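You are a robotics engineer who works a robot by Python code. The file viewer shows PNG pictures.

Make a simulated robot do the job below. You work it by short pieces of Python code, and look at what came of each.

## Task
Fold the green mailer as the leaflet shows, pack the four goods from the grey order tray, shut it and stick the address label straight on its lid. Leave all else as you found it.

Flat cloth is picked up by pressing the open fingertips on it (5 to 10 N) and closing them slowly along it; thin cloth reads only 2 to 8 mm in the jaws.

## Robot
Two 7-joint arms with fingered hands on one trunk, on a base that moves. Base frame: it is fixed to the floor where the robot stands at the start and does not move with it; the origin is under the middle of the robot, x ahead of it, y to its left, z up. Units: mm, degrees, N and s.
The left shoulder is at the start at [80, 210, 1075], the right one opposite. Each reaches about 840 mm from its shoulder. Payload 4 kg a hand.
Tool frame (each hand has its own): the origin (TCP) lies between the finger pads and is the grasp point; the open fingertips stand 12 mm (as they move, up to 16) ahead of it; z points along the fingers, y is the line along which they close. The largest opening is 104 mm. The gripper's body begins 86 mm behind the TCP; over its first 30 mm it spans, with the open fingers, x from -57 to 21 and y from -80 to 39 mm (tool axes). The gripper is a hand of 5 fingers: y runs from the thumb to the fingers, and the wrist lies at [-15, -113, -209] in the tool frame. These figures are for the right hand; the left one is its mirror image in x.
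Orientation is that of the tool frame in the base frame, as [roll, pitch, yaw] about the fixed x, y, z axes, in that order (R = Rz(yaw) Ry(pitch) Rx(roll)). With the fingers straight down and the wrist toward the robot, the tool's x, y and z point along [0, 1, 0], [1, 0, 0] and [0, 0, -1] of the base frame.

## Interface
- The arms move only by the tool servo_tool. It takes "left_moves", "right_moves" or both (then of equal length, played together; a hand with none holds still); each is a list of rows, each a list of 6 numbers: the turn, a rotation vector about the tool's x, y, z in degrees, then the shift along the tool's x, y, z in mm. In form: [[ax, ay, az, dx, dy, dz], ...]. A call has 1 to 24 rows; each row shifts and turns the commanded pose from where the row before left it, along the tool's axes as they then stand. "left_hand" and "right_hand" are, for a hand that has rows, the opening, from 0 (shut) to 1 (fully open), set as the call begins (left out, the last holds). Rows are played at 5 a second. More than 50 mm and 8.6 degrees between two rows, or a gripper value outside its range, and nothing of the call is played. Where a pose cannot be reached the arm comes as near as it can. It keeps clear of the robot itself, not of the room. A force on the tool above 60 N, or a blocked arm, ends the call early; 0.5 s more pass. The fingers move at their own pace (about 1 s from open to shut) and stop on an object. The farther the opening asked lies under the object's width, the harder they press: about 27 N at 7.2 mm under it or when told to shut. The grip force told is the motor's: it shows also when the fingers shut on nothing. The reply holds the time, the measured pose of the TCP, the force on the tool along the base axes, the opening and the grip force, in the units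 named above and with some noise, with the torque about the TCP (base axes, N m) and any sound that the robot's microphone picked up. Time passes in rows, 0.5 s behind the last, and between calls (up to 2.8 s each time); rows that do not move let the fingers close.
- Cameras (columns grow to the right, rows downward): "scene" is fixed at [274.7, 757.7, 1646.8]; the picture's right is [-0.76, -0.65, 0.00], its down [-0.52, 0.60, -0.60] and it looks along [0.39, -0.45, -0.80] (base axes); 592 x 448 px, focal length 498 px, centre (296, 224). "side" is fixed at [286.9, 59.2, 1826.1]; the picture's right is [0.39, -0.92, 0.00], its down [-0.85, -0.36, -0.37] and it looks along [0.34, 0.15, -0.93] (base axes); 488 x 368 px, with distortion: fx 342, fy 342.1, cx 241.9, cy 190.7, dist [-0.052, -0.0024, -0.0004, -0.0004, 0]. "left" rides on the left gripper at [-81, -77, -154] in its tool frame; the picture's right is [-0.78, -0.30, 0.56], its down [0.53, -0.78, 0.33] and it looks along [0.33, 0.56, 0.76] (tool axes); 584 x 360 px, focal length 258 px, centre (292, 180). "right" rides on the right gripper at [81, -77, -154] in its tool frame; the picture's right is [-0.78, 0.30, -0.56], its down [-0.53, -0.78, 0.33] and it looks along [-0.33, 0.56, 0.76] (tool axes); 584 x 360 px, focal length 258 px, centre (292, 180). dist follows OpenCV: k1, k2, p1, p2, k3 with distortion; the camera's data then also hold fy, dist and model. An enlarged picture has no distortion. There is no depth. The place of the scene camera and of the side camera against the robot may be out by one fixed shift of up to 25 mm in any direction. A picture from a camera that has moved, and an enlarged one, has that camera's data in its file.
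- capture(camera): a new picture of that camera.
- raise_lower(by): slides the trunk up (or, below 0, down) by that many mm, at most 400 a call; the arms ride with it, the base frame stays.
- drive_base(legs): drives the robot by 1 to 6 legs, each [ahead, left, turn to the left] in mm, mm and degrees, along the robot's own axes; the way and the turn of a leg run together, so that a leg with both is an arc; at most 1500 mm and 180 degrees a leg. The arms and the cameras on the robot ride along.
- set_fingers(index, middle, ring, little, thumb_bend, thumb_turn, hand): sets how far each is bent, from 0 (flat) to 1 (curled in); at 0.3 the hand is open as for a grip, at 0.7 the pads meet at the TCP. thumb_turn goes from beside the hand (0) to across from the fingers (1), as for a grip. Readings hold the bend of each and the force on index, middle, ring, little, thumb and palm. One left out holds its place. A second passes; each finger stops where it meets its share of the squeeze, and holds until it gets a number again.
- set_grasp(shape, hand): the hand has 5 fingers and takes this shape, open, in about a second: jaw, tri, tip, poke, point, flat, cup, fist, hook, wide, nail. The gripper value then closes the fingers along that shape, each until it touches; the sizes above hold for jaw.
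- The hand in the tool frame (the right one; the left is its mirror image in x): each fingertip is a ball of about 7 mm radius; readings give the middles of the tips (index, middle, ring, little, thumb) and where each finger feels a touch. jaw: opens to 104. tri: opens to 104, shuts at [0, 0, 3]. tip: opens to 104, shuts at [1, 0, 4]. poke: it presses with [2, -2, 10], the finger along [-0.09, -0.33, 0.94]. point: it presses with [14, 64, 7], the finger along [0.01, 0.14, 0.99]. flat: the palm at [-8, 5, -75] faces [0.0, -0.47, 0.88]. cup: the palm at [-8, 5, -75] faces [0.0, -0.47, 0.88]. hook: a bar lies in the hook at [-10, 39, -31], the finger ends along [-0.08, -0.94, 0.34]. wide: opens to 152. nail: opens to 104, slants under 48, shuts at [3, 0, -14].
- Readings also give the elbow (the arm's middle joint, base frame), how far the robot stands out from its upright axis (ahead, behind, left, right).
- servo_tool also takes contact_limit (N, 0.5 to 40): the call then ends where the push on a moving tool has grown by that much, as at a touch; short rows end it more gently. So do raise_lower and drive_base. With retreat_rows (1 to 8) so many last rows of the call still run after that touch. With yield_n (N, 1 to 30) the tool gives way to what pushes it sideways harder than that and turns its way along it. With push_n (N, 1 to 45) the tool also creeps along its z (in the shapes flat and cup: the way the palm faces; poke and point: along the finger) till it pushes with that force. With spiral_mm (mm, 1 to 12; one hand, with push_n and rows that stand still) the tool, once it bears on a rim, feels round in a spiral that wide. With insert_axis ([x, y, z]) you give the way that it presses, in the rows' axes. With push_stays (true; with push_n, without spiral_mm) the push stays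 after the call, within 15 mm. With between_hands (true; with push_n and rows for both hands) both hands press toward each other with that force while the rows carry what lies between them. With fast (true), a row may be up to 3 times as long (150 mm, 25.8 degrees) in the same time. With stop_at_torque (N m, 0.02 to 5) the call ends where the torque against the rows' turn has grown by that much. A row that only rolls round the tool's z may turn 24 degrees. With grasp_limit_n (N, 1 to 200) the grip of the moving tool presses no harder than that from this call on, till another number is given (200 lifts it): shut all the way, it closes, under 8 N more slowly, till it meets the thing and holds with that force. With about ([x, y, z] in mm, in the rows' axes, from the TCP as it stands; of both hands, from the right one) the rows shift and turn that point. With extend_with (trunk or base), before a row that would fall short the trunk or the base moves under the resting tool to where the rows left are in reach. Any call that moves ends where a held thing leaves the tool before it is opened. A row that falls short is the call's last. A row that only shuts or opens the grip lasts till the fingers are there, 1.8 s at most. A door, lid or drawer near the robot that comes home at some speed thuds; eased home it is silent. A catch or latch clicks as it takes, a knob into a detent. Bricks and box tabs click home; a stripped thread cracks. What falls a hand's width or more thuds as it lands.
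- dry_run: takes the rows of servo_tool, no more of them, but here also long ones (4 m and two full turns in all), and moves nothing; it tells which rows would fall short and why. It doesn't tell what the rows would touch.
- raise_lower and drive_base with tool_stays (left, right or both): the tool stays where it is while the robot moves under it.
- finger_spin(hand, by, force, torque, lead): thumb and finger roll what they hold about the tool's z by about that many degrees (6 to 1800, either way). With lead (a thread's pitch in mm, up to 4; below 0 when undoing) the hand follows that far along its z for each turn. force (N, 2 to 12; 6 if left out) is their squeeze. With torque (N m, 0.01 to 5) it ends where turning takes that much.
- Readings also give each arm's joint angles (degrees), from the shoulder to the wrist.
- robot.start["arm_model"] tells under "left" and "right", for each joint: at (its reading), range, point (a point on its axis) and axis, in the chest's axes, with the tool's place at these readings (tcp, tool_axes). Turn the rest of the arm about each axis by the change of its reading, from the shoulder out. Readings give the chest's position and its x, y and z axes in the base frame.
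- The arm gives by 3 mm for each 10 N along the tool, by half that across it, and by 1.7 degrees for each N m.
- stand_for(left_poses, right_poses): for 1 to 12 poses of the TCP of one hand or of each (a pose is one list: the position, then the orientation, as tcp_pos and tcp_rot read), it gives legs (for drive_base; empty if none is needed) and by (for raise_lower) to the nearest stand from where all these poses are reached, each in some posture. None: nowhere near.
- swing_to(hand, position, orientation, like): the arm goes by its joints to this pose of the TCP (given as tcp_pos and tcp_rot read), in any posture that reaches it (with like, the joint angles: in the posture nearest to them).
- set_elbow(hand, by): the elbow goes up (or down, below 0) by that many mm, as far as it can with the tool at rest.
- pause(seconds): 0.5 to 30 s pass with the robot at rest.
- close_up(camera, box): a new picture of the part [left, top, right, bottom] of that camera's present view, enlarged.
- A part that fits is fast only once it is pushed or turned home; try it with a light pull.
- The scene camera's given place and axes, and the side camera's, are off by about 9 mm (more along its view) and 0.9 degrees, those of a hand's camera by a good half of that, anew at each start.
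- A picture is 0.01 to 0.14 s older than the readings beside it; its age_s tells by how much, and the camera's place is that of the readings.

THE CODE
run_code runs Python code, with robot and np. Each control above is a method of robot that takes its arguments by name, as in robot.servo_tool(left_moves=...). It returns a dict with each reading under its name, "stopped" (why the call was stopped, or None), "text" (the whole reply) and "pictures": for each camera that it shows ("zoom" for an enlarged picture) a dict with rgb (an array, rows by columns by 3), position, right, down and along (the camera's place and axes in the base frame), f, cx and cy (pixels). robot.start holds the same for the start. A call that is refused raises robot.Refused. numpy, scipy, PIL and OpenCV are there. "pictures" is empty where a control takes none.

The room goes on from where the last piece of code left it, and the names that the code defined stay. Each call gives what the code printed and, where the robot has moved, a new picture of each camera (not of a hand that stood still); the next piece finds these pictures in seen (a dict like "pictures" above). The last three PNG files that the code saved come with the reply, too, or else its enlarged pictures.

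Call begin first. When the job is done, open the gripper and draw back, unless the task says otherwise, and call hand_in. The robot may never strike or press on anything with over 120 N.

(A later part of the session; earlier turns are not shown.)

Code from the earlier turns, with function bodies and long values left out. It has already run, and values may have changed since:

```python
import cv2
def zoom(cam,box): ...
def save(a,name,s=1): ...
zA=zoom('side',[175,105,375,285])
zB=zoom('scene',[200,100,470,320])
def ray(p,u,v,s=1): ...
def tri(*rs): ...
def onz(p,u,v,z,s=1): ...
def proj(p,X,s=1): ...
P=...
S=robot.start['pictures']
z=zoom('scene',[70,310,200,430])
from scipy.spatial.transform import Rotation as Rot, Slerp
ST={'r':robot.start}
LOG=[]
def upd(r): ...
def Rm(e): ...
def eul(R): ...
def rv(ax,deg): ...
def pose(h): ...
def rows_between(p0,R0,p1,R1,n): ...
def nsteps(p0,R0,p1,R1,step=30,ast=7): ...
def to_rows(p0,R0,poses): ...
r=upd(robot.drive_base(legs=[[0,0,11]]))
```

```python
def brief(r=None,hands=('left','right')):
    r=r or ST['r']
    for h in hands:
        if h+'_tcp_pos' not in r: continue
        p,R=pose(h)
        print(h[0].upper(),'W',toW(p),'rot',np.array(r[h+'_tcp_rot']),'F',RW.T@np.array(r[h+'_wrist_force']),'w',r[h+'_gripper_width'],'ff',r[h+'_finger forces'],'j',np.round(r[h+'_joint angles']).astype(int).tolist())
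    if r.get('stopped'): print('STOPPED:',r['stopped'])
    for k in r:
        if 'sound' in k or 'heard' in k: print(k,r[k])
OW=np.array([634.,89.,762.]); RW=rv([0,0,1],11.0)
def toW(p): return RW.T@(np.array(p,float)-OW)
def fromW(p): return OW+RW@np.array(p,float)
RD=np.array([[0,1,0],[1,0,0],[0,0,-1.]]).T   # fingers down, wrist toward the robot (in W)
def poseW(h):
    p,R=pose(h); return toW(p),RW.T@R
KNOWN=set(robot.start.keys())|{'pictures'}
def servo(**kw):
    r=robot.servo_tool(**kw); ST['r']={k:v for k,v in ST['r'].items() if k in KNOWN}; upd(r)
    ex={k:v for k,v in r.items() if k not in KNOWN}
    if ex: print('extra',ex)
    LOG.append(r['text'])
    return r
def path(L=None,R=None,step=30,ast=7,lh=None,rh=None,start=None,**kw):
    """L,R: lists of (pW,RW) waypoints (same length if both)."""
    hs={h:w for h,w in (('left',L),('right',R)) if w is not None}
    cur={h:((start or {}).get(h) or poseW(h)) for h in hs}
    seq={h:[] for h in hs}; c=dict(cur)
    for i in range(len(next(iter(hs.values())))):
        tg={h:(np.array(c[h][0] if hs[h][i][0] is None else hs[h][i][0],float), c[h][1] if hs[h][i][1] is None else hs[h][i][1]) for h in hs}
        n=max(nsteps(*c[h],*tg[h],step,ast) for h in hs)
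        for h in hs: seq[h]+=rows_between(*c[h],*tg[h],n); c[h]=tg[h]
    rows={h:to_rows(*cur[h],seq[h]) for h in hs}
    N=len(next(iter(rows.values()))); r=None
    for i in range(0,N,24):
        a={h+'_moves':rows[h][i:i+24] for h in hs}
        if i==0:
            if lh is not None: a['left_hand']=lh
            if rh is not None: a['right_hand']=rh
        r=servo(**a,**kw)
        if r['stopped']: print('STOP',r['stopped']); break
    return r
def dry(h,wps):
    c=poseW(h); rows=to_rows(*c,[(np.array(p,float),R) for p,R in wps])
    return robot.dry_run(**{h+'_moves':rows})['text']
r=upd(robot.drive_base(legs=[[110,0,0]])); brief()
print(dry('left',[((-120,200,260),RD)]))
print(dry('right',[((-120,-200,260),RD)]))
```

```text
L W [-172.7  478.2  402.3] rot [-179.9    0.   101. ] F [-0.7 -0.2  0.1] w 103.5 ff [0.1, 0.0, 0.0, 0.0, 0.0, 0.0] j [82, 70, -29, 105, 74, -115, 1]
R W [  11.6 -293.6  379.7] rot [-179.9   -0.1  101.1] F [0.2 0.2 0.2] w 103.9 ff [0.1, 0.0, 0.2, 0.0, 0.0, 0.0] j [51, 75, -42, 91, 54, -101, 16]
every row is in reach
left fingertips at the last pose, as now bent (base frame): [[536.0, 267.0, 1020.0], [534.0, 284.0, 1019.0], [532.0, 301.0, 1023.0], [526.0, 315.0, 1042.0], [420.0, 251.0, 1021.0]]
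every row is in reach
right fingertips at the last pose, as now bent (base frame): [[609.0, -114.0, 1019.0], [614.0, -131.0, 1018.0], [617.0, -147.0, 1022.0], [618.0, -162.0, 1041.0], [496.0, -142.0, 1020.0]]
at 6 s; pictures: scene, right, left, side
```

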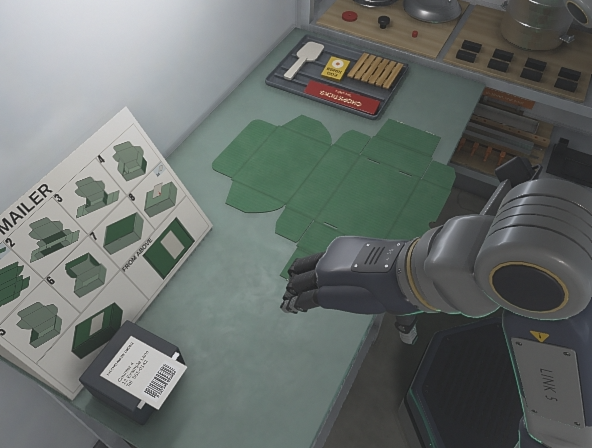

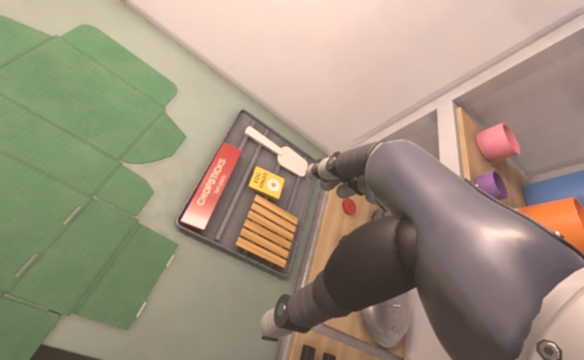

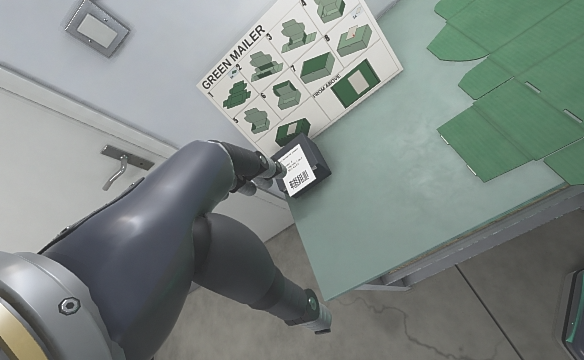

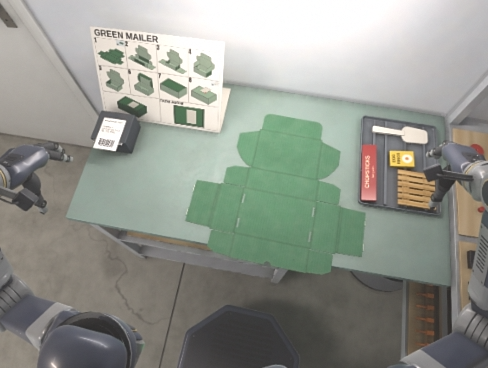

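```python
VIEWS=[]
def grab(cam):
    r=robot.capture(camera=cam); upd(r); p=r['pictures'][cam]; p=dict(p); p['cam']=cam
    if cam in('left','right'): p['tcp']=pose(cam)
    return p
def Z(d): return rv([0,0,1],d)
def Y(d): return rv([0,1,0],d)
def X(d): return rv([1,0,0],d)
for (pl,Rl),(pr,Rr) in [(((-60,220,260),RD),((-60,-220,260),RD)),
   (((0,200,170),Z(-25)@RD),((0,-200,170),Z(25)@RD)),
   (((-30,170,230),Z(-10)@X(-15)@Y(15)@RD),((-30,-170,230),Z(10)@X(15)@Y(15)@RD)),
   (((-110,190,130),Z(-15)@Y(-10)@RD),((-110,-190,130),Z(15)@Y(-10)@RD))]:
    print(dry('left',[(pl,Rl)])[:150].split('\n')[0],dry('right',[(pr,Rr)])[:150].split('\n')[0])
    r=path(L=[(pl,Rl)],R=[(pr,Rr)]); brief(r)
    upd(robot.pause(seconds=0.6))
    VIEWS+= [grab('left'),grab('right')]
save(np.vstack([np.hstack([VIEWS[i]['rgb'],VIEWS[i+1]['rgb']]) for i in range(0,8,2)]),'a.png')
```

```text
every row is in reach every row is in reach
extra {"left joints allow a turn about the tool's z of": [210.0, -120.0], "right joints allow a turn about the tool's z of": [130.0, -200.0]}
L W [-59.  217.8 260.2] rot [-179.9    0.   101. ] F [-0.5  0.3  0. ] w 103.5 ff [0.0, 0.1, 0.0, 0.0, 0.0, 0.0] j [53, 66, -72, 118, 45, -93, 50]
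R W [ -60.  -221.6  259.8] rot [-179.9   -0.1  101.1] F [0.4 0.1 0.6] w 103.9 ff [0.0, 0.0, 0.0, 0.1, 0.0, 0.0] j [58, 51, -57, 116, 40, -99, 26]
every row is in reach every row is in reach
extra {"left joints allow a turn about the tool's z of": [170.0, -160.0], "right joints allow a turn about the tool's z of": [90.0, -160.0]}
L W [ -2.8 203.1 171.2] rot [179.8  -0.2  76. ] F [0.4 0.6 0.8] w 103.5 ff [0.1, 0.0, 0.1, 0.0, 0.0, 0.0] j [54, 61, -82, 99, 52, -65, 16]
R W [  -1.3 -201.3  170. ] rot [179.7   0.1 125.6] F [-0.4 -0.  -0.7] w 103.9 ff [0.0, 0.0, 0.1, 0.0, 0.0, 0.0] j [57, 46, -64, 97, 48, -76, -6]
every row is in reach every row is in reach
extra {"left joints allow a turn about the tool's z of": [110.0, -140.0], "right joints allow a turn about the tool's z of": [140.0, -100.0]}
L W [-29.1 169.4 229.7] rot [-165.    14.9   91. ] F [0.  0.2 0.5] w 103.5 ff [0.0, 0.1, 0.0, 0.1, 0.0, 0.0] j [45, 67, -70, 95, 68, -84, 34]
R W [ -30.2 -169.6  229. ] rot [-164.8  -14.5  111.3] F [-0.1  0.1  0.1] w 103.9 ff [0.0, 0.0, 0.0, 0.0, 0.1, 0.0] j [47, 56, -54, 93, 60, -96, 19]
every row is in reach every row is in reach
extra {"left joints allow a turn about the tool's z of": [40.0, -130.0], "right joints allow a turn about the tool's z of": [110.0, -220.0]}
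L W [-111.7  190.   132.3] rot [170.4   0.   86.3] F [-0.4 -0.2  1.1] w 103.5 ff [0.0, 0.0, 0.1, 0.0, 0.0, 0.1] j [84, 46, -114, 124, 15, -59, 37]
R W [-108.7 -189.5  129.4] rot [170.1  -0.3 115.9] F [ 0.1  0.3 -0.3] w 103.9 ff [0.0, 0.0, 0.0, 0.1, 0.0, 0.0] j [106, 35, -110, 122, 32, -58, 4]
at 17 s; pictures: scene, right, left, side, a.png
```

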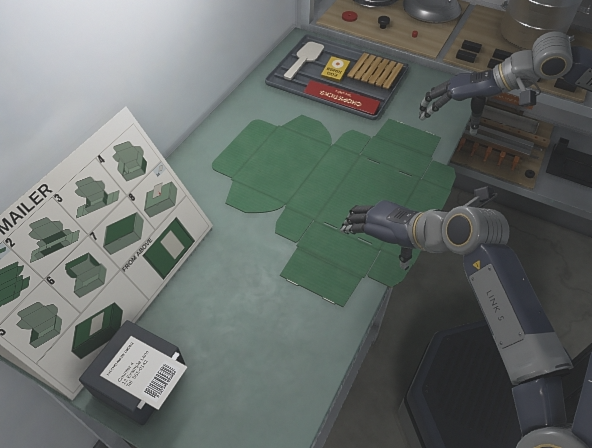

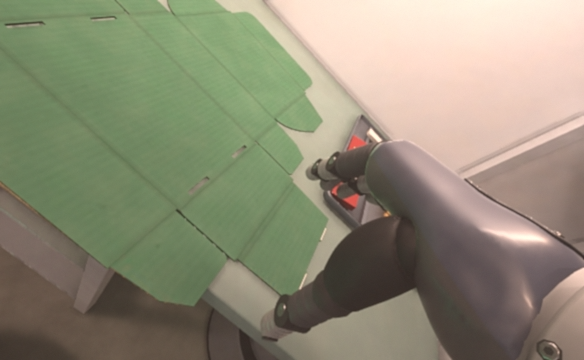

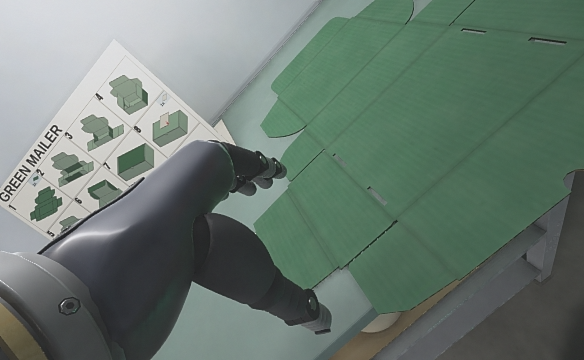

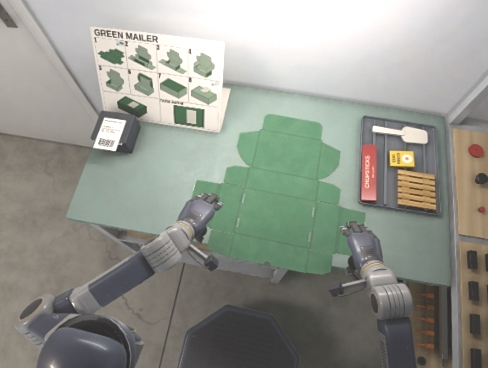

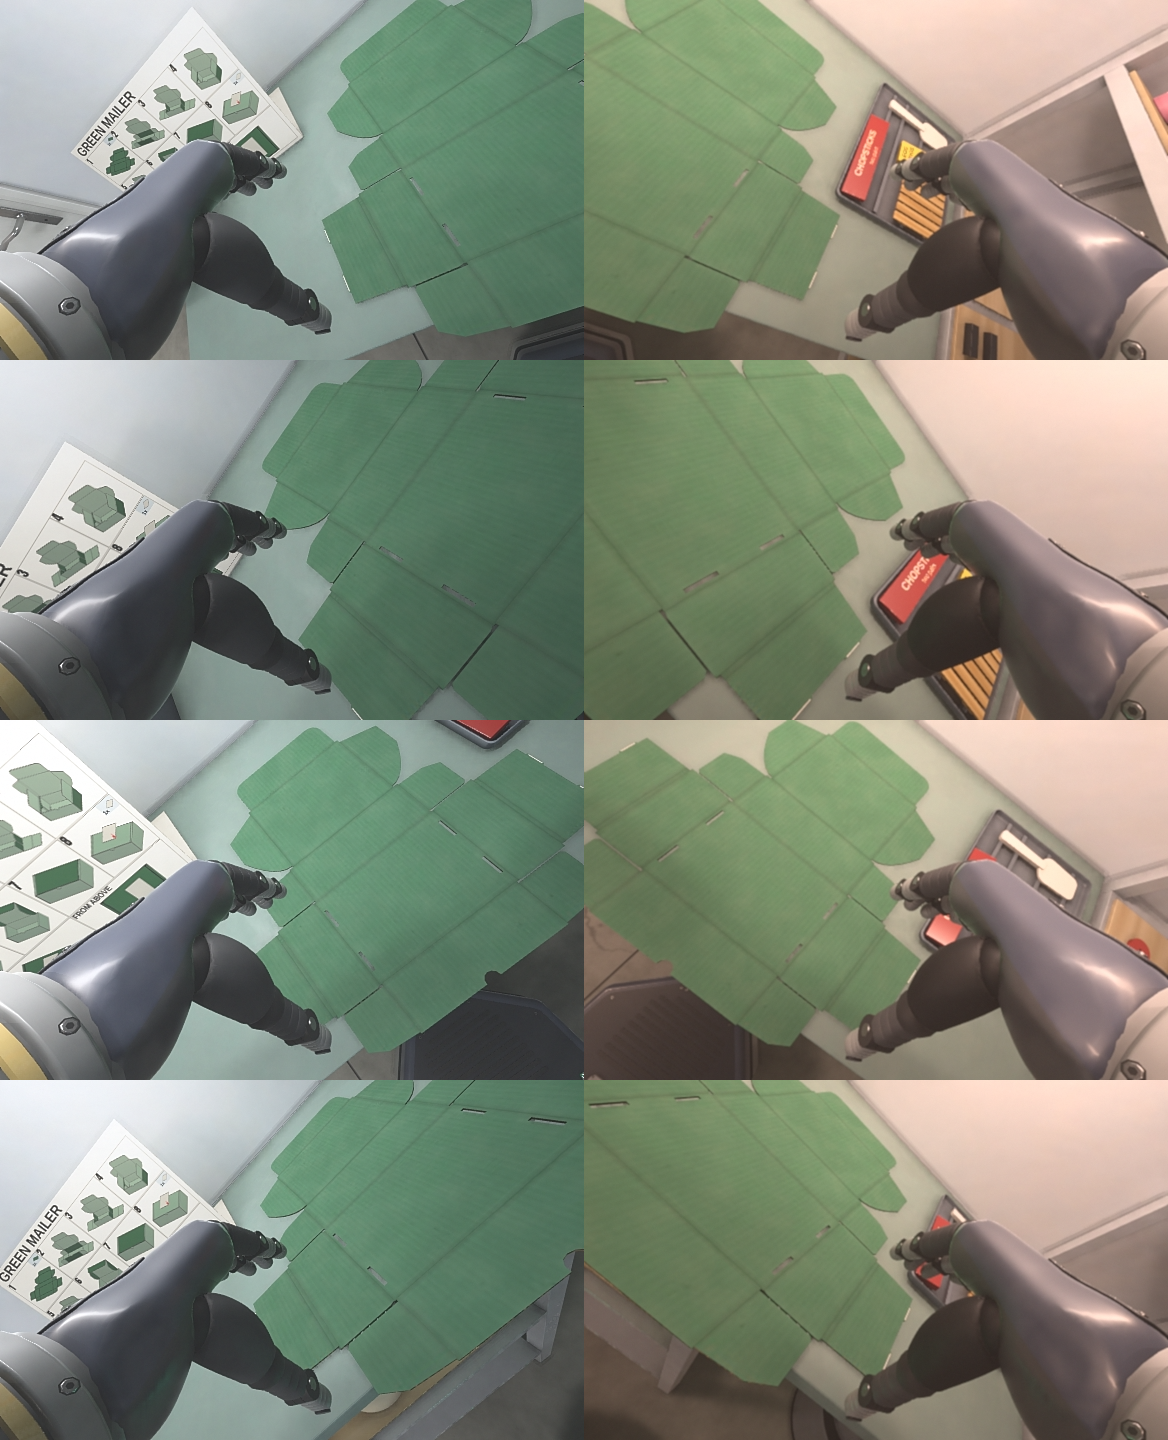

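```python
def projN(p,Xs):
    d=np.asarray(Xs,float)-p['position']; z=d@p['along']
    x,y=d@p['right']/z,d@p['down']/z
    if 'dist' in p:
        r2=x*x+y*y;k=1+p['dist'][0]*r2+p['dist'][1]*r2*r2;x=x*k;y=y*k
    out=np.stack([p['cx']+p['f']*x,p['cy']+p['f']*y],-1)
    out[z<=1]=-1e4
    return out
def rect(p,z=0,ur=(-200,420),vr=(-320,320),s=1.5):
    us=ur[1]-np.arange(int((ur[1]-ur[0])*s))/s; vs=vr[1]-np.arange(int((vr[1]-vr[0])*s))/s
    U,V=np.meshgrid(us,vs,indexing='ij')
    Xs=np.stack([U,V,np.full_like(U,z)],-1)@RW.T+OW
    m=projN(p,Xs).astype(np.float32)
    return cv2.remap(np.ascontiguousarray(p['rgb']),m[...,0],m[...,1],cv2.INTER_CUBIC)
zA=dict(zA);zA['cam']='side';zB=dict(zB);zB['cam']='scene'
sc0=dict(S['scene']);sc0['cam']='scene'
a=rect(zA,3,s=2);save(a,'a.png')
save(np.vstack([np.hstack([rect(VIEWS[i],3,s=0.6) for i in range(j,8,2)]) for j in (0,1)]),'b.png')
```

```text
at 17 s; pictures: a.png, b.png
```

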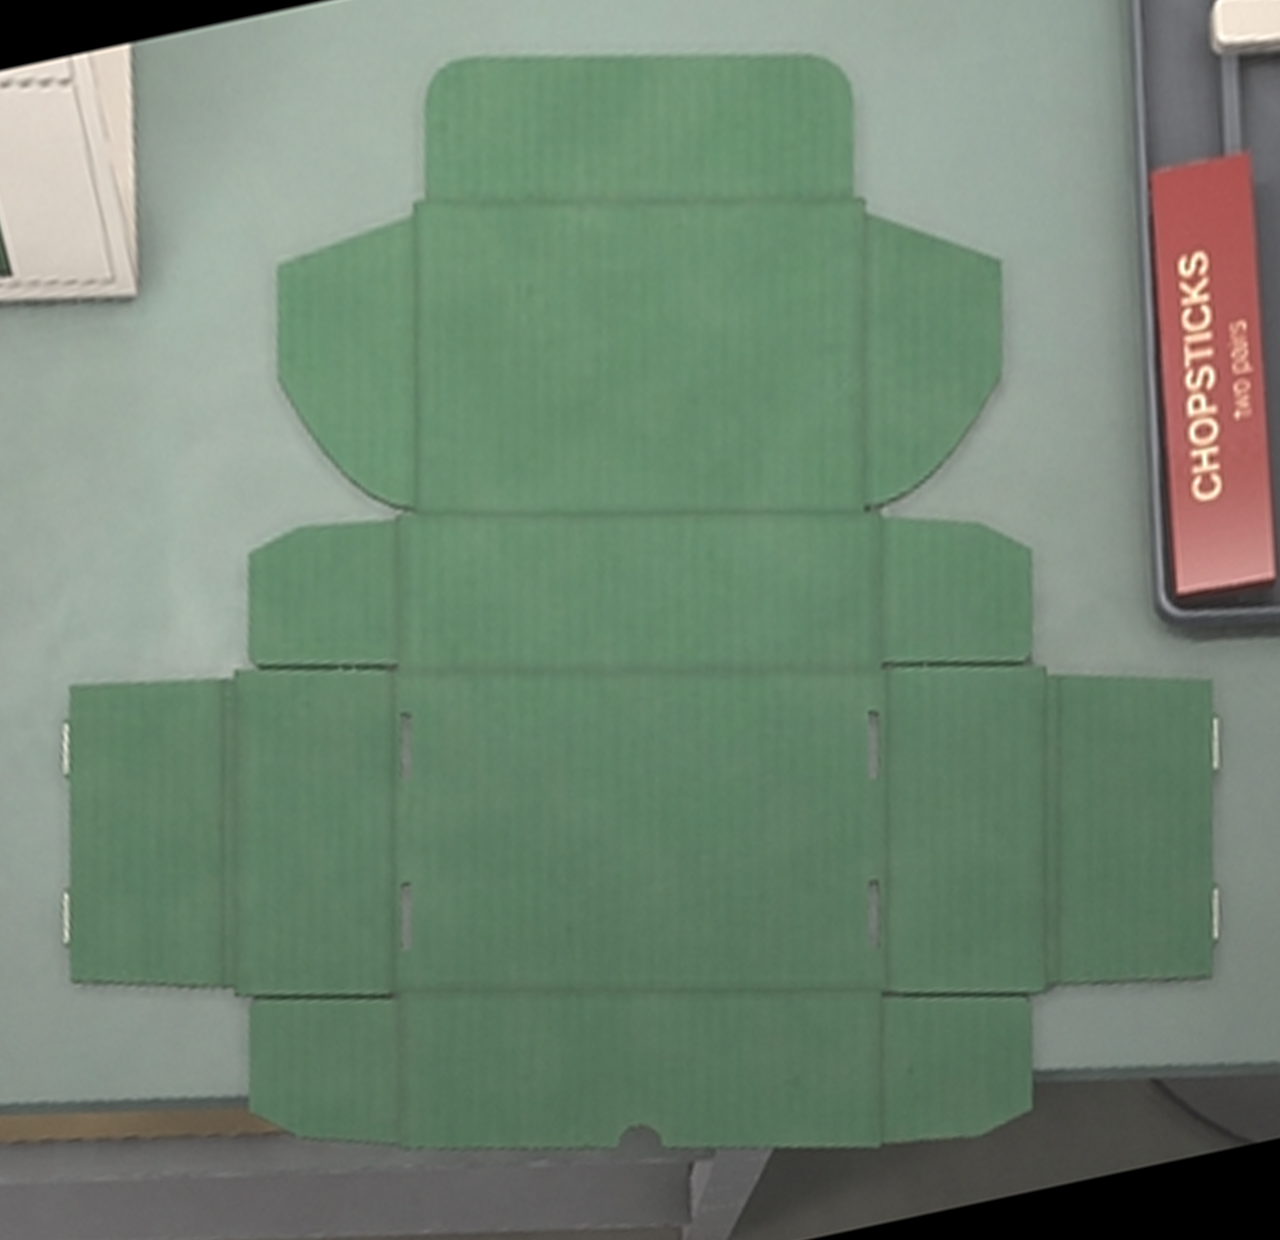

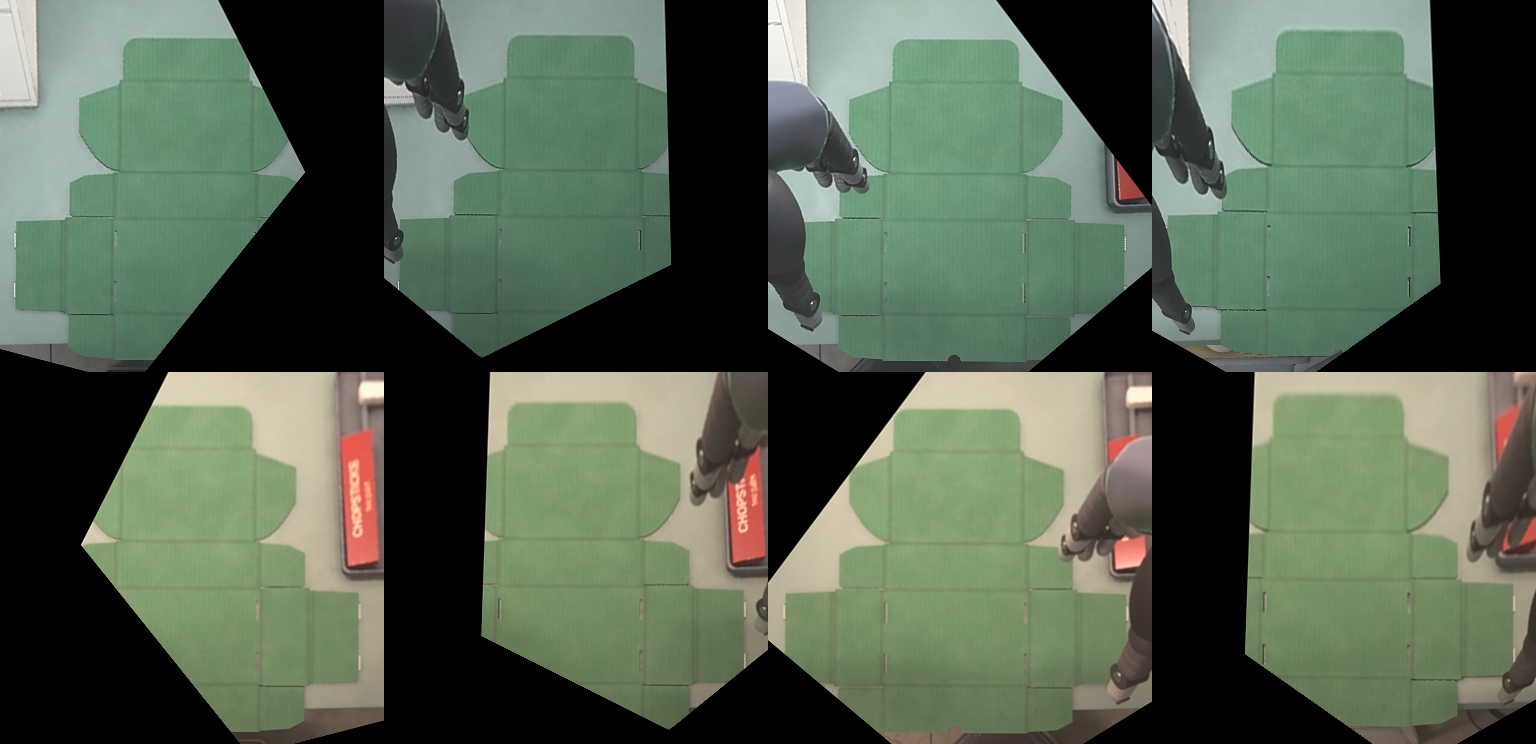

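```python
from scipy.optimize import least_squares
def green(im):
    f=im.astype(np.float32)+1; g=(f[...,1]-0.5*f[...,0]-0.5*f[...,2])/f.sum(-1); return g
s=2
ref=rect(zA,3,s=s); gref=green(ref)
KP=[(279,266),(1001,260),(279,380),(1001,378),(70,687),(72,982),(1212,681),(1212,977),(249,553),(1031,548),(249,1108),(1031,1108),(640,1130),(436,68),(843,66),(420,208),(860,206),(405,513),(876,512),(243,672),(1040,668),(243,995),(1040,992),(405,745),(405,915),(873,745),(873,915)]
def pix2W(x,y,z=3,s=2): return np.array([420-y/s,320-x/s,z])
obs=[]
allv=VIEWS+[zB,sc0,zA]
for vi,p in enumerate(allv):
    zz=18 if p['cam'] in('left','right') else 3
    im=rect(p,zz,s=s); g=green(im); valid=(im.sum(-1)>0)
    n=0
    for k,(x,y) in enumerate(KP[:23]):
        h=34;w=70
        if x-h<0 or y-h<0 or x+h>=1280 or y+h>=1240: continue
        t=gref[y-h:y+h+1,x-h:x+h+1]
        x0,y0=max(0,x-w),max(0,y-w)
        sub=g[y0:y+w+1,x0:x+w+1]
        m=cv2.matchTemplate(sub,t,cv2.TM_CCOEFF_NORMED); _,mx,_,(i,j)=cv2.minMaxLoc(m)
        if mx<0.9 or i in(0,m.shape[1]-1) or j in (0,m.shape[0]-1): continue
        if not valid[y0+j:y0+j+2*h+1,x0+i:x0+i+2*h+1].all(): continue
        di=0.5*(m[j,i-1]-m[j,i+1])/(m[j,i-1]-2*m[j,i]+m[j,i+1]); dj=0.5*(m[j-1,i]-m[j+1,i])/(m[j-1,i]-2*m[j,i]+m[j+1,i])
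        Xw=fromW(pix2W(x0+i+di+h,y0+j+dj+h,zz)); obs.append((vi,k,projN(p,Xw[None])[0])); n+=1
    print(vi,p['cam'],n)
def corr(p,c):
    q=dict(p); B=np.array([p['right'],p['down'],p['along']]).T
    B2=B@Rot.from_rotvec(np.radians(c[3:6])).as_matrix()
    q['position']=np.array(p['position'])+B@c[:3]; q['right'],q['down'],q['along']=B2.T
    return q
CI={'left':0,'right':1,'scene':2,'side':3}
def unpack(x): return x[:24].reshape(4,6),x[24],x[25:25+46].reshape(23,2),x[71:].reshape(8,6)
x0=np.r_[np.zeros(24),15,np.array([pix2W(*k)[:2] for k in KP[:23]]).ravel(),np.zeros(48)]
def res(x):
    C,z,Pp,E=unpack(x); vs=[corr(p,C[CI[p['cam']]]+(E[i] if i<8 else 0)) for i,p in enumerate(allv)]
    r=[]
    for vi,k,uv in obs:
        r+=list((projN(vs[vi],fromW([*Pp[k],z])[None])[0]-uv)/(0.5 if vi<8 or vi==9 else 0.8))
    sg=np.array([[3,3,3,.4,.4,.4]]*2+[[14,14,14,.7,.7,.7]]*2)
    return np.r_[r,(C/sg).ravel(),(E/np.array([.6,.6,.6,.08,.08,.08])).ravel()]
sol=least_squares(res,x0,loss='soft_l1'); C,zt,Pp,E=unpack(sol.x)
np.set_printoptions(precision=2)
print(C,zt);print(Pp); print(np.sqrt(np.mean(sol.fun[:2*len(obs)]**2)))
cov=np.linalg.inv(sol.jac.T@sol.jac); print(np.sqrt(np.diag(cov))[:29])
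np.set_printoptions(precision=1)
```

```text
0 left 0
1 right 1
2 left 0
3 right 0
4 left 0
5 right 0
6 left 0
7 right 1
8 scene 22
9 scene 22
10 side 23
[[ 0.    0.    0.    0.    0.    0.  ]
 [ 0.15  0.28 -0.28 -0.03  0.01  0.02]
 [-2.46  0.98 -5.84  0.6   0.   -0.19]
 [ 0.36  2.29  7.37  0.22 -0.09  0.09]] 22.112562797667906
[[ 276.82  179.44]
 [ 278.78 -173.36]
 [ 221.11  179.57]
 [ 221.03 -173.2 ]
 [  70.99  281.58]
 [ -63.41  281.3 ]
 [  72.92 -275.45]
 [ -71.23 -275.2 ]
 [ 135.8   194.3 ]
 [ 138.08 -187.77]
 [-134.8   194.18]
 [-135.82 -187.01]
 [-146.5     2.91]
 [ 373.61  102.6 ]
 [ 374.09  -96.41]
 [ 305.16  110.73]
 [ 305.15 -104.71]
 [ 155.94  117.78]
 [ 155.89 -111.52]
 [  78.17  197.35]
 [  79.44 -191.77]
 [ -80.41  197.3 ]
 [ -78.54 -191.65]]
0.7059191759832745
[ 3.    3.    3.    0.4   0.4   0.4   2.91  2.9   2.9   0.39  0.37  0.39  8.9   6.93 11.99  0.24  0.33  0.38  9.08  8.63 11.07  0.42  0.42  0.43  5.24  6.33
  5.43  6.12  4.66]
at 17 s; pictures: none, as the robot has not moved
```

```python
obs=[]
for vi,p in enumerate(allv):
    hand=p['cam'] in('left','right')
    zz=3
    im=rect(p,zz,ur=(-225,395) if hand else (-200,420),s=s); g=green(im); valid=(im.sum(-1)>0)
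    n=0;dd=[]
    for k,(x,y) in enumerate(KP[:23]):
        h=34;w=75
        if x-h<0 or y-h<0 or x+h>=1280 or y+h>=1240: continue
        t=gref[y-h:y+h+1,x-h:x+h+1]
        x0,y0=max(0,x-w),max(0,y-w)
        sub=g[y0:y+w+1,x0:x+w+1]
        m=cv2.matchTemplate(sub,t,cv2.TM_CCOEFF_NORMED); _,mx,_,(i,j)=cv2.minMaxLoc(m)
        if mx<0.88 or i in(0,m.shape[1]-1) or j in (0,m.shape[0]-1): continue
        if not valid[y0+j:y0+j+2*h+1,x0+i:x0+i+2*h+1].all(): continue
        di=0.5*(m[j,i-1]-m[j,i+1])/(m[j,i-1]-2*m[j,i]+m[j,i+1]); dj=0.5*(m[j-1,i]-m[j+1,i])/(m[j-1,i]-2*m[j,i]+m[j+1,i])
        Xw=fromW(pix2W(x0+i+di+h,y0+j+dj+h,zz)-np.array([25 if hand else 0,0,0])); obs.append((vi,k,projN(p,Xw[None])[0])); n+=1; dd.append((x0+i+h-x,y0+j+h-y))
    print(vi,p['cam'],n,np.median(dd,0))
def res(x):
    C,z,Pp,E=unpack(x); vs=[corr(p,C[CI[p['cam']]]+(E[i] if i<8 else 0)) for i,p in enumerate(allv)]
    r=[]
    for vi,k,uv in obs:
        r+=list((projN(vs[vi],fromW([*Pp[k],z])[None])[0]-uv)/(0.5 if vi<8 or vi==9 else 0.8))
    sg=np.array([[3,3,3,.4,.4,.4]]*2+[[20,20,20,.7,.7,.7]]*2)
    return np.r_[r,(C/sg).ravel(),(E/np.array([.6,.6,.6,.08,.08,.08])).ravel()]
xi=np.r_[np.zeros(24),15,np.array([pix2W(*k)[:2]-[25,0] for k in KP[:23]]).ravel(),np.zeros(48)]
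sol=least_squares(res,xi); sol=least_squares(res,sol.x,loss='soft_l1'); C,zt,Pp,E=unpack(sol.x)
np.set_printoptions(precision=2)
print(C,zt);print(Pp.T); print(np.sqrt(np.mean(sol.fun[:2*len(obs)]**2)))
cov=np.linalg.inv(sol.jac.T@sol.jac); print(np.sqrt(np.diag(cov))[:29])
np.set_printoptions(precision=1)
```

```text
0 left 12 [-17.5   7. ]
1 right 12 [-17.   4.]
2 left 11 [-18.   6.]
3 right 12 [-16.  -5.]
4 left 15 [-15.  17.]
5 right 16 [-15.5   9. ]
6 left 13 [-14. -12.]
7 right 14 [-16.  -27.5]
8 scene 22 [-3. 20.]
9 scene 22 [-3. 19.]
10 side 23 [0. 0.]
[[ 1.84 -7.02 -6.33 -0.11 -0.28 -0.2 ]
 [-5.35 -1.8  -2.71  0.46  0.22 -0.01]
 [10.7  11.54  6.68  0.47  0.38 -0.13]
 [-1.84 16.75 17.97 -0.17 -0.42  0.33]] 19.91201442054033
[[ 248.71  248.88  193.62  192.22   47.51  -87.12   46.82  -94.07  110.79  111.19 -155.83 -157.96 -167.54  342.58  342.37  276.03  274.97  130.02  128.59
    54.2    53.59 -101.35 -101.7 ]
 [ 181.38 -164.46  181.51 -164.48  282.8   279.57 -265.54 -265.3   196.23 -179.02  197.48 -178.43    8.88  106.12  -88.98  113.52  -97.37  120.97 -104.59
   199.55 -183.23  200.24 -183.08]]
2.310480133133308
[1.8  2.15 2.12 0.16 0.15 0.17 2.07 1.82 2.04 0.16 0.15 0.17 4.02 3.33 5.64 0.14 0.19 0.16 6.58 6.26 5.18 0.31 0.33 0.2  1.75 2.02 2.33 1.99 2.26]
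at 17 s; pictures: none, as the robot has not moved
```

```python
def tips(h):
    p,R=poseW(h); return p+np.array(ST['r'][h+'_fingertips'])@R.T
def FW(h): return RW.T@np.array(ST['r'][h+'_wrist_force'])
r=upd(robot.set_grasp(shape='poke',hand='left')); print(r['left_fingertips'],r['left_bend'])
r=path(L=[((-20,345,90),RD)]); brief(r,['left'])
r=path(L=[((-20,345,10),RD)],step=4,contact_limit=2); brief(r,['left']); print(r['text']); print(tips('left'))
```

```text
[[-1.8, 4.2, 3.7], [8.7, -2.8, -42.0], [24.7, -6.8, -52.1], [38.2, -7.1, -57.1], [-10.5, 0.7, -37.4]] [0.7, 0.9, 0.93, 0.93, 1.0, 0.95]
extra {"left joints allow a turn about the tool's z of": [170.0, -160.0]}
L W [-19.  344.5  90.1] rot [180.    0.4 100.8] F [-0.8  0.1  0.2] w 0.0 ff [0.1, 0.0, 0.0, 0.0, 0.0, 0.0] j [75, 56, -96, 95, 40, -54, 28]
extra {"left joints allow a turn about the tool's z of": [160.0, -180.0], 'stopped in row 18 (left hand)': "the force on the tool changed by as much as was asked; the commanded pose now lies on the row's line, as far along as the tool got"}
STOP stopped in row 18 (left hand): the force on the tool changed by as much as was asked; the commanded pose now lies on the row's line, as far along as the tool got
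L W [-17.6 342.8  29.2] rot [179.8   0.3 100.8] F [ 0.   0.1 -0.5] w 0.0 ff [0.1, 0.0, 0.0, 0.0, 0.0, 0.0] j [75, 50, -100, 88, 34, -46, 27]
STOPPED: stopped in row 18 (left hand): the force on the tool changed by as much as was asked; the commanded pose now lies on the row's line, as far along as the tool got
t: 24.7
left_tcp_pos: [551.3, 422.1, 791.2]
left_tcp_rot: [179.8, 0.3, 100.8]
left_wrist_force: [0.0, 0.1, -0.5]
left_torque: [0.0, 0.01, 0.03]
left_gripper_width: 0.0
left_finger_force: 0.1
left_shape: poke
left_bend: [0.71, 0.93, 0.95, 0.96, 1.0, 1.0]
left_finger forces: [0.1, 0.0, 0.0, 0.0, 0.0, 0.0]
left_fingertips: [[-3.2, -2.1, 2.3], [8.4, -4.4, -46.8], [25.3, -6.8, -54.5], [37.7, -8.9, -60.7], [-6.5, -3.8, -41.1]]
left_joint angles: [75.0, 50.4, -100.1, 87.8, 34.3, -46.1, 27.2]
left_elbow: [140.6, 473.7, 1036.0]
right_tcp_pos: [563.6, -117.6, 891.4]
right_tcp_rot: [170.1, -0.3, 115.9]
right_wrist_force: [0.0, 0.2, 0.5]
right_torque: [0.0, -0.02, -0.02]
right_gripper_width: 103.9
right_finger_force: 0.1
right_shape: jaw
right_bend: [0.3, 0.3, 0.3, 0.3, 0.3, 0.97]
right_finger forces: [0.1, 0.1, 0.0, 0.0, 0.0, 0.0]
right_fingertips: [[5.9, 58.5, 2.7], [-10.9, 58.6, 4.3], [-28.3, 58.9, 0.1], [-43.0, 56.3, -19.6], [-0.3, -59.5, 2.6]]
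right_joint angles: [105.5, 35.1, -109.5, 121.8, 31.7, -58.6, 3.8]
right_elbow: [192.8, -344.4, 982.3]
left joints allow a turn about the tool's z of: [160.0, -180.0]
trunk travel left (down, up): [-599.0, 241.0]
robot x, y, heading: [111.9, 21.5, 11.1]
stands out: [555.0, 270.0, 515.0, 447.0]
chest position: [109.3, 22.3, 1224.7]
chest axes: [[0.9817, 0.1907, -0.0018], [-0.1907, 0.9817, -0.0003], [0.0017, 0.0007, 1.0]]
stopped in row 18 (left hand): the force on the tool changed by as much as was asked; the commanded pose now lies on the row's line, as far along as the tool got
[[-19.7 339.6  26.9]
 [-22.2 351.4  75.9]
 [-24.5 368.4  83.5]
 [-26.6 380.8  89.7]
 [-21.6 336.5  70.3]]
at 25 s; pictures: scene, left, side
```

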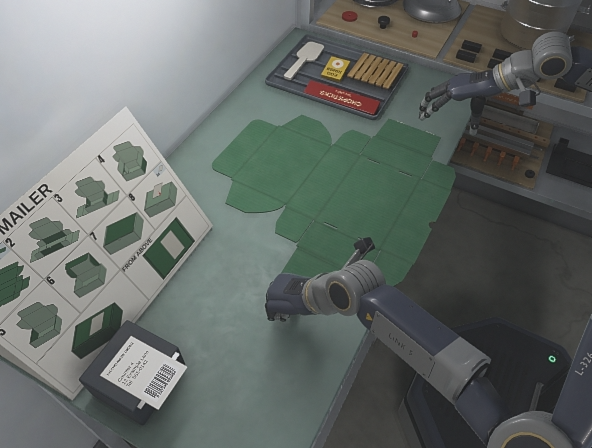

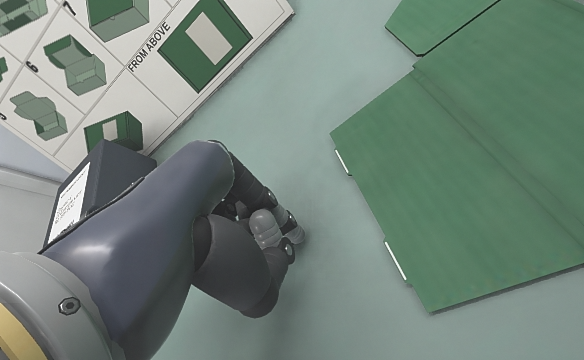

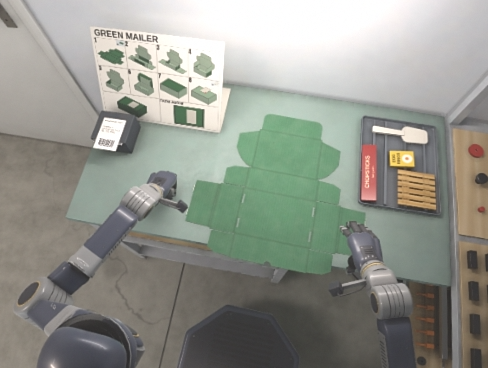

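```python
def stepW(h,d,n=1,still=2,**kw):
    p,R=poseW(h); dl=R.T@np.array(d,float)/n
    return servo(**{h+'_moves':[[0,0,0,*map(float,dl)]]*n+[[0]*6]*still},**kw)
KNOWN|={"left joints allow a turn about the tool's z of","right joints allow a turn about the tool's z of"}
for i in range(4):
    r=stepW('left',[0,0,-1]); print(tips('left')[0],FW('left'),r['left_finger forces'][0])
print(r['text'][-600:])
stepW('left',[0,0,25]); 
for uv in [(-20,250),(-20,80)]:
    path(L=[((*uv,50),RD)]); path(L=[((*uv,37),RD)])
    for i in range(8):
        r=stepW('left',[0,0,-1.2]); print(tips('left')[0],FW('left'),r['left_finger forces'][0])
        if r['left_finger forces'][0]>3: break
    stepW('left',[0,0,25])
```

```text
extra {'left_mean force': [-0.01, -0.1, 1.47], 'left_touch': [[-5.4, 2.1, 9.6], None, None, None, None], 'right_mean force': [0.2, 0.09, -0.18]}
[-18.  339.6  27.6] [-0.4 -0.   2.5] 2.4
extra {'left_mean force': [-0.5, -0.21, 4.39], 'left_touch': [[-5.0, 3.5, 11.0], None, None, None, None], 'right_mean force': [0.34, -0.01, -0.28]}
[-17.7 341.5  26.1] [-1.7  0.3  5.2] 4.8
extra {'left_mean force': [-0.97, -0.15, 4.49], 'left_touch': [[-4.9, 2.7, 10.4], None, None, None, None], 'right_mean force': [-0.2, 0.01, -0.36]}
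[-17.6 341.3  25.8] [-1.6  0.2  5. ] 5.6
extra {'left_mean force': [-2.22, -0.82, 7.76], 'left_touch': [[-5.4, 2.9, 9.8], None, None, None, None], 'right_mean force': [-0.22, -0.18, -0.25]}
[-18.2 340.7  25.1] [-2.6 -1.2  7. ] 7.6
0.97]
right_finger forces: [0.0, 0.0, 0.0, 0.0, 0.1, 0.1]
right_fingertips: [[5.9, 58.5, 2.7], [-10.9, 58.6, 4.3], [-28.3, 58.9, 0.1], [-43.0, 56.3, -19.6], [-0.3, -59.5, 2.6]]
right_joint angles: [105.3, 35.1, -109.4, 121.6, 31.7, -58.6, 3.8]
right_elbow: [193.4, -346.3, 982.2]
left joints allow a turn about the tool's z of: [150.0, -180.0]
trunk travel left (down, up): [-599.0, 241.0]
robot x, y, heading: [111.8, 21.5, 11.1]
stands out: [555.0, 270.0, 514.0, 447.0]
chest position: [107.8, 20.1, 1225.1]
chest axes: [[0.9817, 0.1907, -0.0006], [-0.1907, 0.9817, 0.0003], [0.0006, -0.0002, 1.0]]
extra {'left_mean force': [-0.39, -0.35, 0.34], 'right_mean force': [-0.1, -0.27, -0.11]}
extra {'left_mean force': [-0.25, -0.27, 0.02], 'right_mean force': [-0.34, 0.25, 0.24]}
[-19.1 247.3  30.8] [0.4 0.3 0.3] 0.0
extra {'left_mean force': [0.07, 0.24, -0.23], 'right_mean force': [-0.19, 0.34, -0.64]}
[-18.6 247.9  32.1] [-0.2 -0.3 -0.3] 0.0
extra {'left_mean force': [0.11, 0.32, -0.11], 'right_mean force': [-0.22, -0.09, -0.19]}
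[-18.9 249.2  28.5] [-0.5 -0.3 -0.4] 0.1
extra {'left_mean force': [-0.2, -0.23, -0.07], 'right_mean force': [-0.26, 0.06, 0.32]}
[-18.6 247.2  28.8] [-0.2 -0.2 -0.1] 0.0
extra {'left_mean force': [0.37, 0.17, 1.97], 'left_touch': [[-4.8, 3.0, 9.4], None, None, None, None], 'right_mean force': [0.42, -0.01, 0.12]}
[-19.1 249.4  28.6] [0.6 1.  1.9] 2.8
extra {'left_mean force': [0.07, 0.45, 4.37], 'left_touch': [[-4.9, 2.2, 10.9], None, None, None, None], 'right_mean force': [0.15, -0.65, 0.3]}
[-18.  250.3  28.9] [-0.6  0.4  5.6] 5.6
extra {'left_mean force': [-0.03, 0.35, 0.34], 'right_mean force': [0.6, 0.4, 0.39]}
extra {'left_mean force': [-0.05, -0.53, 0.57], 'right_mean force': [0.29, -0.16, -0.23]}
[-22.2  77.5  33.6] [-0.2 -1.7 -0.5] 0.1
extra {'left_mean force': [-0.39, 0.35, 0.47], 'right_mean force': [-0.25, -0.21, 0.26]}
[-20.9  77.5  31.8] [-0.  -0.1  0. ] 0.0
extra {'left_mean force': [0.06, -0.17, 0.14], 'right_mean force': [0.16, -0.33, -0.35]}
[-21.5  78.5  30.4] [-0.6  0.1 -0.4] 0.1
extra {'left_mean force': [0.16, -0.15, -0.68], 'right_mean force': [0.16, 0.23, -0.08]}
[-21.9  78.4  30. ] [0.1 0.6 0.1] 0.0
extra {'left_mean force': [-0.39, -0.36, 1.06], 'left_touch': [[-4.2, 2.0, 11.7], None, None, None, None], 'right_mean force': [0.24, 0.32, 0.02]}
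[-23.1  79.2  29.5] [-1.9  0.4  2. ] 1.9
extra {'left_mean force': [-0.46, -0.72, 3.7], 'left_touch': [[-4.6, 3.8, 10.8], None, None, None, None], 'right_mean force': [0.02, 0.21, 0.05]}
[-21.4  79.2  28.7] [-0.7  0.8  3.2] 4.3
extra {'left_mean force': [-0.37, 0.07, 0.46], 'right_mean force': [-0.03, -0.11, 0.11]}
at 45 s; pictures: scene, left, side
```

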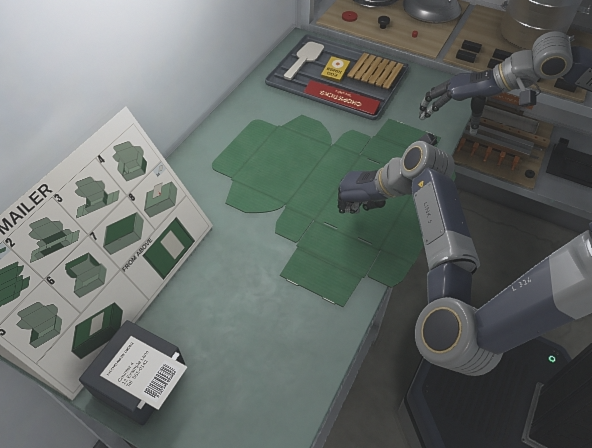

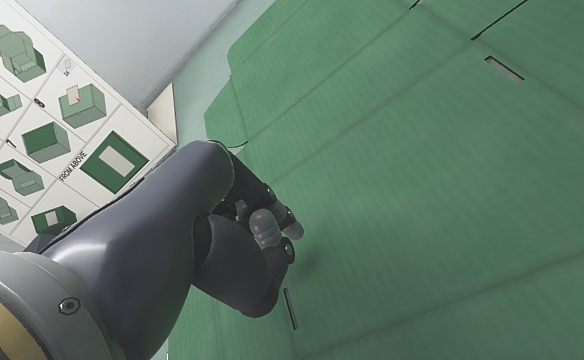

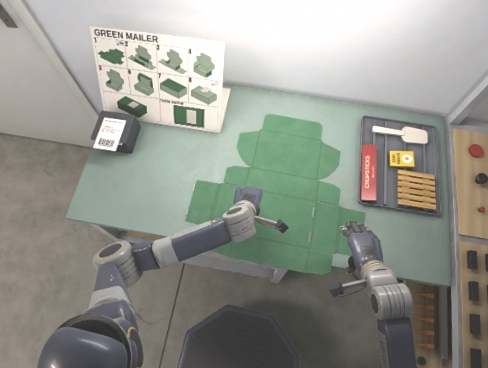

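```python
KNOWN|={'left_mean force','right_mean force','left_touch','right_touch'}
ZT=22.0
VIEWS.append(grab('left'))
allv=VIEWS[:8]+[zB,sc0,zA]
for it in range(3):
    vs=[corr(p,C[CI[p['cam']]]) for p in allv]
    refi=rect(vs[-1],ZT,ur=(-225,395),s=2); gref=green(refi)
    KP2=[(int(round((320-v)*2)),int(round((395-u)*2))) for u,v in Pp]
    obs=[]
    for vi,p in enumerate(vs):
        im=rect(p,ZT,ur=(-225,395),s=2); g=green(im); valid=(im.sum(-1)>0)
        for k,(x,y) in enumerate(KP2):
            h=24;w=40
            t=gref[y-h:y+h+1,x-h:x+h+1]; x0,y0=x-w,y-w
            m=cv2.matchTemplate(g[y0:y+w+1,x0:x+w+1],t,cv2.TM_CCOEFF_NORMED); _,mx,_,(i,j)=cv2.minMaxLoc(m)
            if mx<0.9 or i in(0,m.shape[1]-1) or j in (0,m.shape[0]-1): continue
            if not valid[y0+j:y0+j+2*h+1,x0+i:x0+i+2*h+1].all(): continue
            di=0.5*(m[j,i-1]-m[j,i+1])/(m[j,i-1]-2*m[j,i]+m[j,i+1]); dj=0.5*(m[j-1,i]-m[j+1,i])/(m[j-1,i]-2*m[j,i]+m[j+1,i])
            Xw=fromW([395-(y0+j+dj+h)/2,320-(x0+i+di+h)/2,ZT]); obs.append((vi,k,projN(p,Xw[None])[0]))
    f=lambda x:np.r_[res(x),(x[24]-ZT)/0.3]
    sol=least_squares(f,sol.x,loss='cauchy',f_scale=1.5); C,zt,Pp,E=unpack(sol.x)
    print(len(obs),np.median(np.abs(sol.fun[:2*len(obs)])),np.sqrt(np.mean(sol.fun[:2*len(obs)]**2)))
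np.set_printoptions(precision=2);print(C,zt);print(Pp.T);print(E);np.set_printoptions(precision=1)
pairs=[(0,1),(2,3),(4,6),(5,7),(8,9),(10,11),(13,14),(15,16),(17,18),(19,20),(21,22)]
mid=np.array([(Pp[a]+Pp[b])/2 for a,b in pairs]); print(mid.T); print(np.polyfit(mid[:,0],mid[:,1],1))
print([np.degrees(np.arctan2(-(Pp[a]-Pp[b])[0],(Pp[a]-Pp[b])[1])).round(2) for a,b in pairs])
```

```text
167 0.18898815681791348 0.6906635992220758
168 0.1990180725036339 0.6940064792855837
168 0.1975721207073775 0.7135999619963886
[[ 1.28 -8.27 -7.67 -0.16 -0.26 -0.19]
 [-4.18 -2.69 -3.8   0.42  0.14  0.  ]
 [ 7.78 11.28  7.72  0.52  0.54 -0.13]
 [-0.02 15.52 16.87 -0.22 -0.51  0.37]] 21.936231847788314
[[ 249.75  249.58  194.65  191.64   49.53  -86.32   47.42  -92.63  111.54  111.68 -156.8  -160.19 -168.52  343.05  342.45  276.    274.94  131.34  129.12
    55.45   54.08 -101.02 -100.8 ]
 [ 180.71 -163.63  181.47 -163.61  282.34  280.2  -265.99 -266.81  196.06 -179.53  196.78 -177.76    8.27  106.09  -88.89  113.44  -97.41  119.57 -102.86
   199.5  -183.5   200.06 -183.62]]
[[ 0.45 -0.1   0.15 -0.    0.02 -0.02]
 [ 0.33  0.17  0.14  0.    0.01 -0.04]
 [-0.05 -0.2  -0.18  0.04  0.    0.01]
 [-0.18 -0.53 -0.2   0.05 -0.02  0.06]
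 [-0.07  0.59 -0.41 -0.04  0.    0.03]
 [ 0.06  0.01 -0.37  0.03  0.01 -0.05]
 [-0.2  -0.21  0.32 -0.   -0.03 -0.03]
 [-0.29  0.14  0.32 -0.11  0.01  0.03]]
[[ 249.7  193.1   48.5  -89.5  111.6 -158.5  342.8  275.5  130.2   54.8 -100.9]
 [   8.5    8.9    8.2    6.7    8.3    9.5    8.6    8.     8.4    8.     8.2]]
[0.  8.2]
[np.float64(-0.03), np.float64(-0.5), np.float64(-0.22), np.float64(-0.66), np.float64(0.02), np.float64(-0.52), np.float64(-0.18), np.float64(-0.29), np.float64(-0.57), np.float64(-0.21), np.float64(0.03)]
at 45 s; pictures: none, as the robot has not moved
```

```python
OW=fromW([-23,8.2,19.3]); RW=rv([0,0,1],10.8)
CC={k:C[i].copy() for k,i in CI.items()}
def cal(p,cam=None): 
    q=corr(p,CC[cam or p['cam']]); q['cam']=cam or p['cam']; return q
def snap(cam,box=None):
    if box is None: r=robot.capture(camera=cam); p=r['pictures'][cam]
    else: r=robot.close_up(camera=cam,box=[int(b) for b in box]); p=r['pictures']['zoom']
    return cal(p,cam)
def pW(p,Xs): return projN(p,np.atleast_2d(np.asarray(Xs,float))@RW.T+OW)
def hitW(p,u,v,z,s=1): return toW(onz(p,u,v,OW[2]+z,s))
def triW(*a):
    x,e=tri(*[ray(*t) for t in a]); return toW(x),np.round(e,1)
def grid(im,ur,vr,s,d=50):
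    im=im.copy()
    for u in range(int(np.ceil(ur[0]/d))*d,int(ur[1])+1,d):
        y=int(round((ur[1]-u)*s)); cv2.line(im,(0,y),(12,y),(255,255,0),1); cv2.putText(im,str(u),(14,y+4),0,0.4,(255,255,0),1)
        for v in range(int(np.ceil(vr[0]/d))*d,int(vr[1])+1,d):
            x=int(round((vr[1]-v)*s)); cv2.drawMarker(im,(x,y),(255,255,0),0,5,1)
    for v in range(int(np.ceil(vr[0]/d))*d,int(vr[1])+1,d):
        x=int(round((vr[1]-v)*s)); cv2.putText(im,str(v),(x-12,12),0,0.4,(255,255,0),1)
    return im
save(grid(rect(cal(zA),2.7,ur=(-200,400),vr=(-300,300),s=2),(-200,400),(-300,300),2),'a.png')
ims=[]
for h in('left','right'):
    p=snap(h); im=cv2.resize(p['rgb'],None,fx=2,fy=2)
    for t in pW(p,tips(h)): cv2.circle(im,tuple(int(x) for x in (t+0.5)*2),3,(255,0,0),-1)
    ims.append(im[250:720,300:900])
for cam in('scene','side'):
    p=snap(cam); c=pW(p,tips('right')[0])[0]; p=snap(cam,[c[0]-40,c[1]-30,c[0]+40,c[1]+30]); im=p['rgb'].copy()
    for t in pW(p,tips('right')): cv2.circle(im,tuple(int(x) for x in t),3,(255,0,0),-1)
    ims.append(cv2.resize(im,(600,470)))
save(np.vstack([np.hstack(ims[:2]),np.hstack(ims[2:])]),'b.png')
print(OW)
```

```text
[609.9  92.7 781.3]
at 45 s; pictures: a.png, b.png
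```

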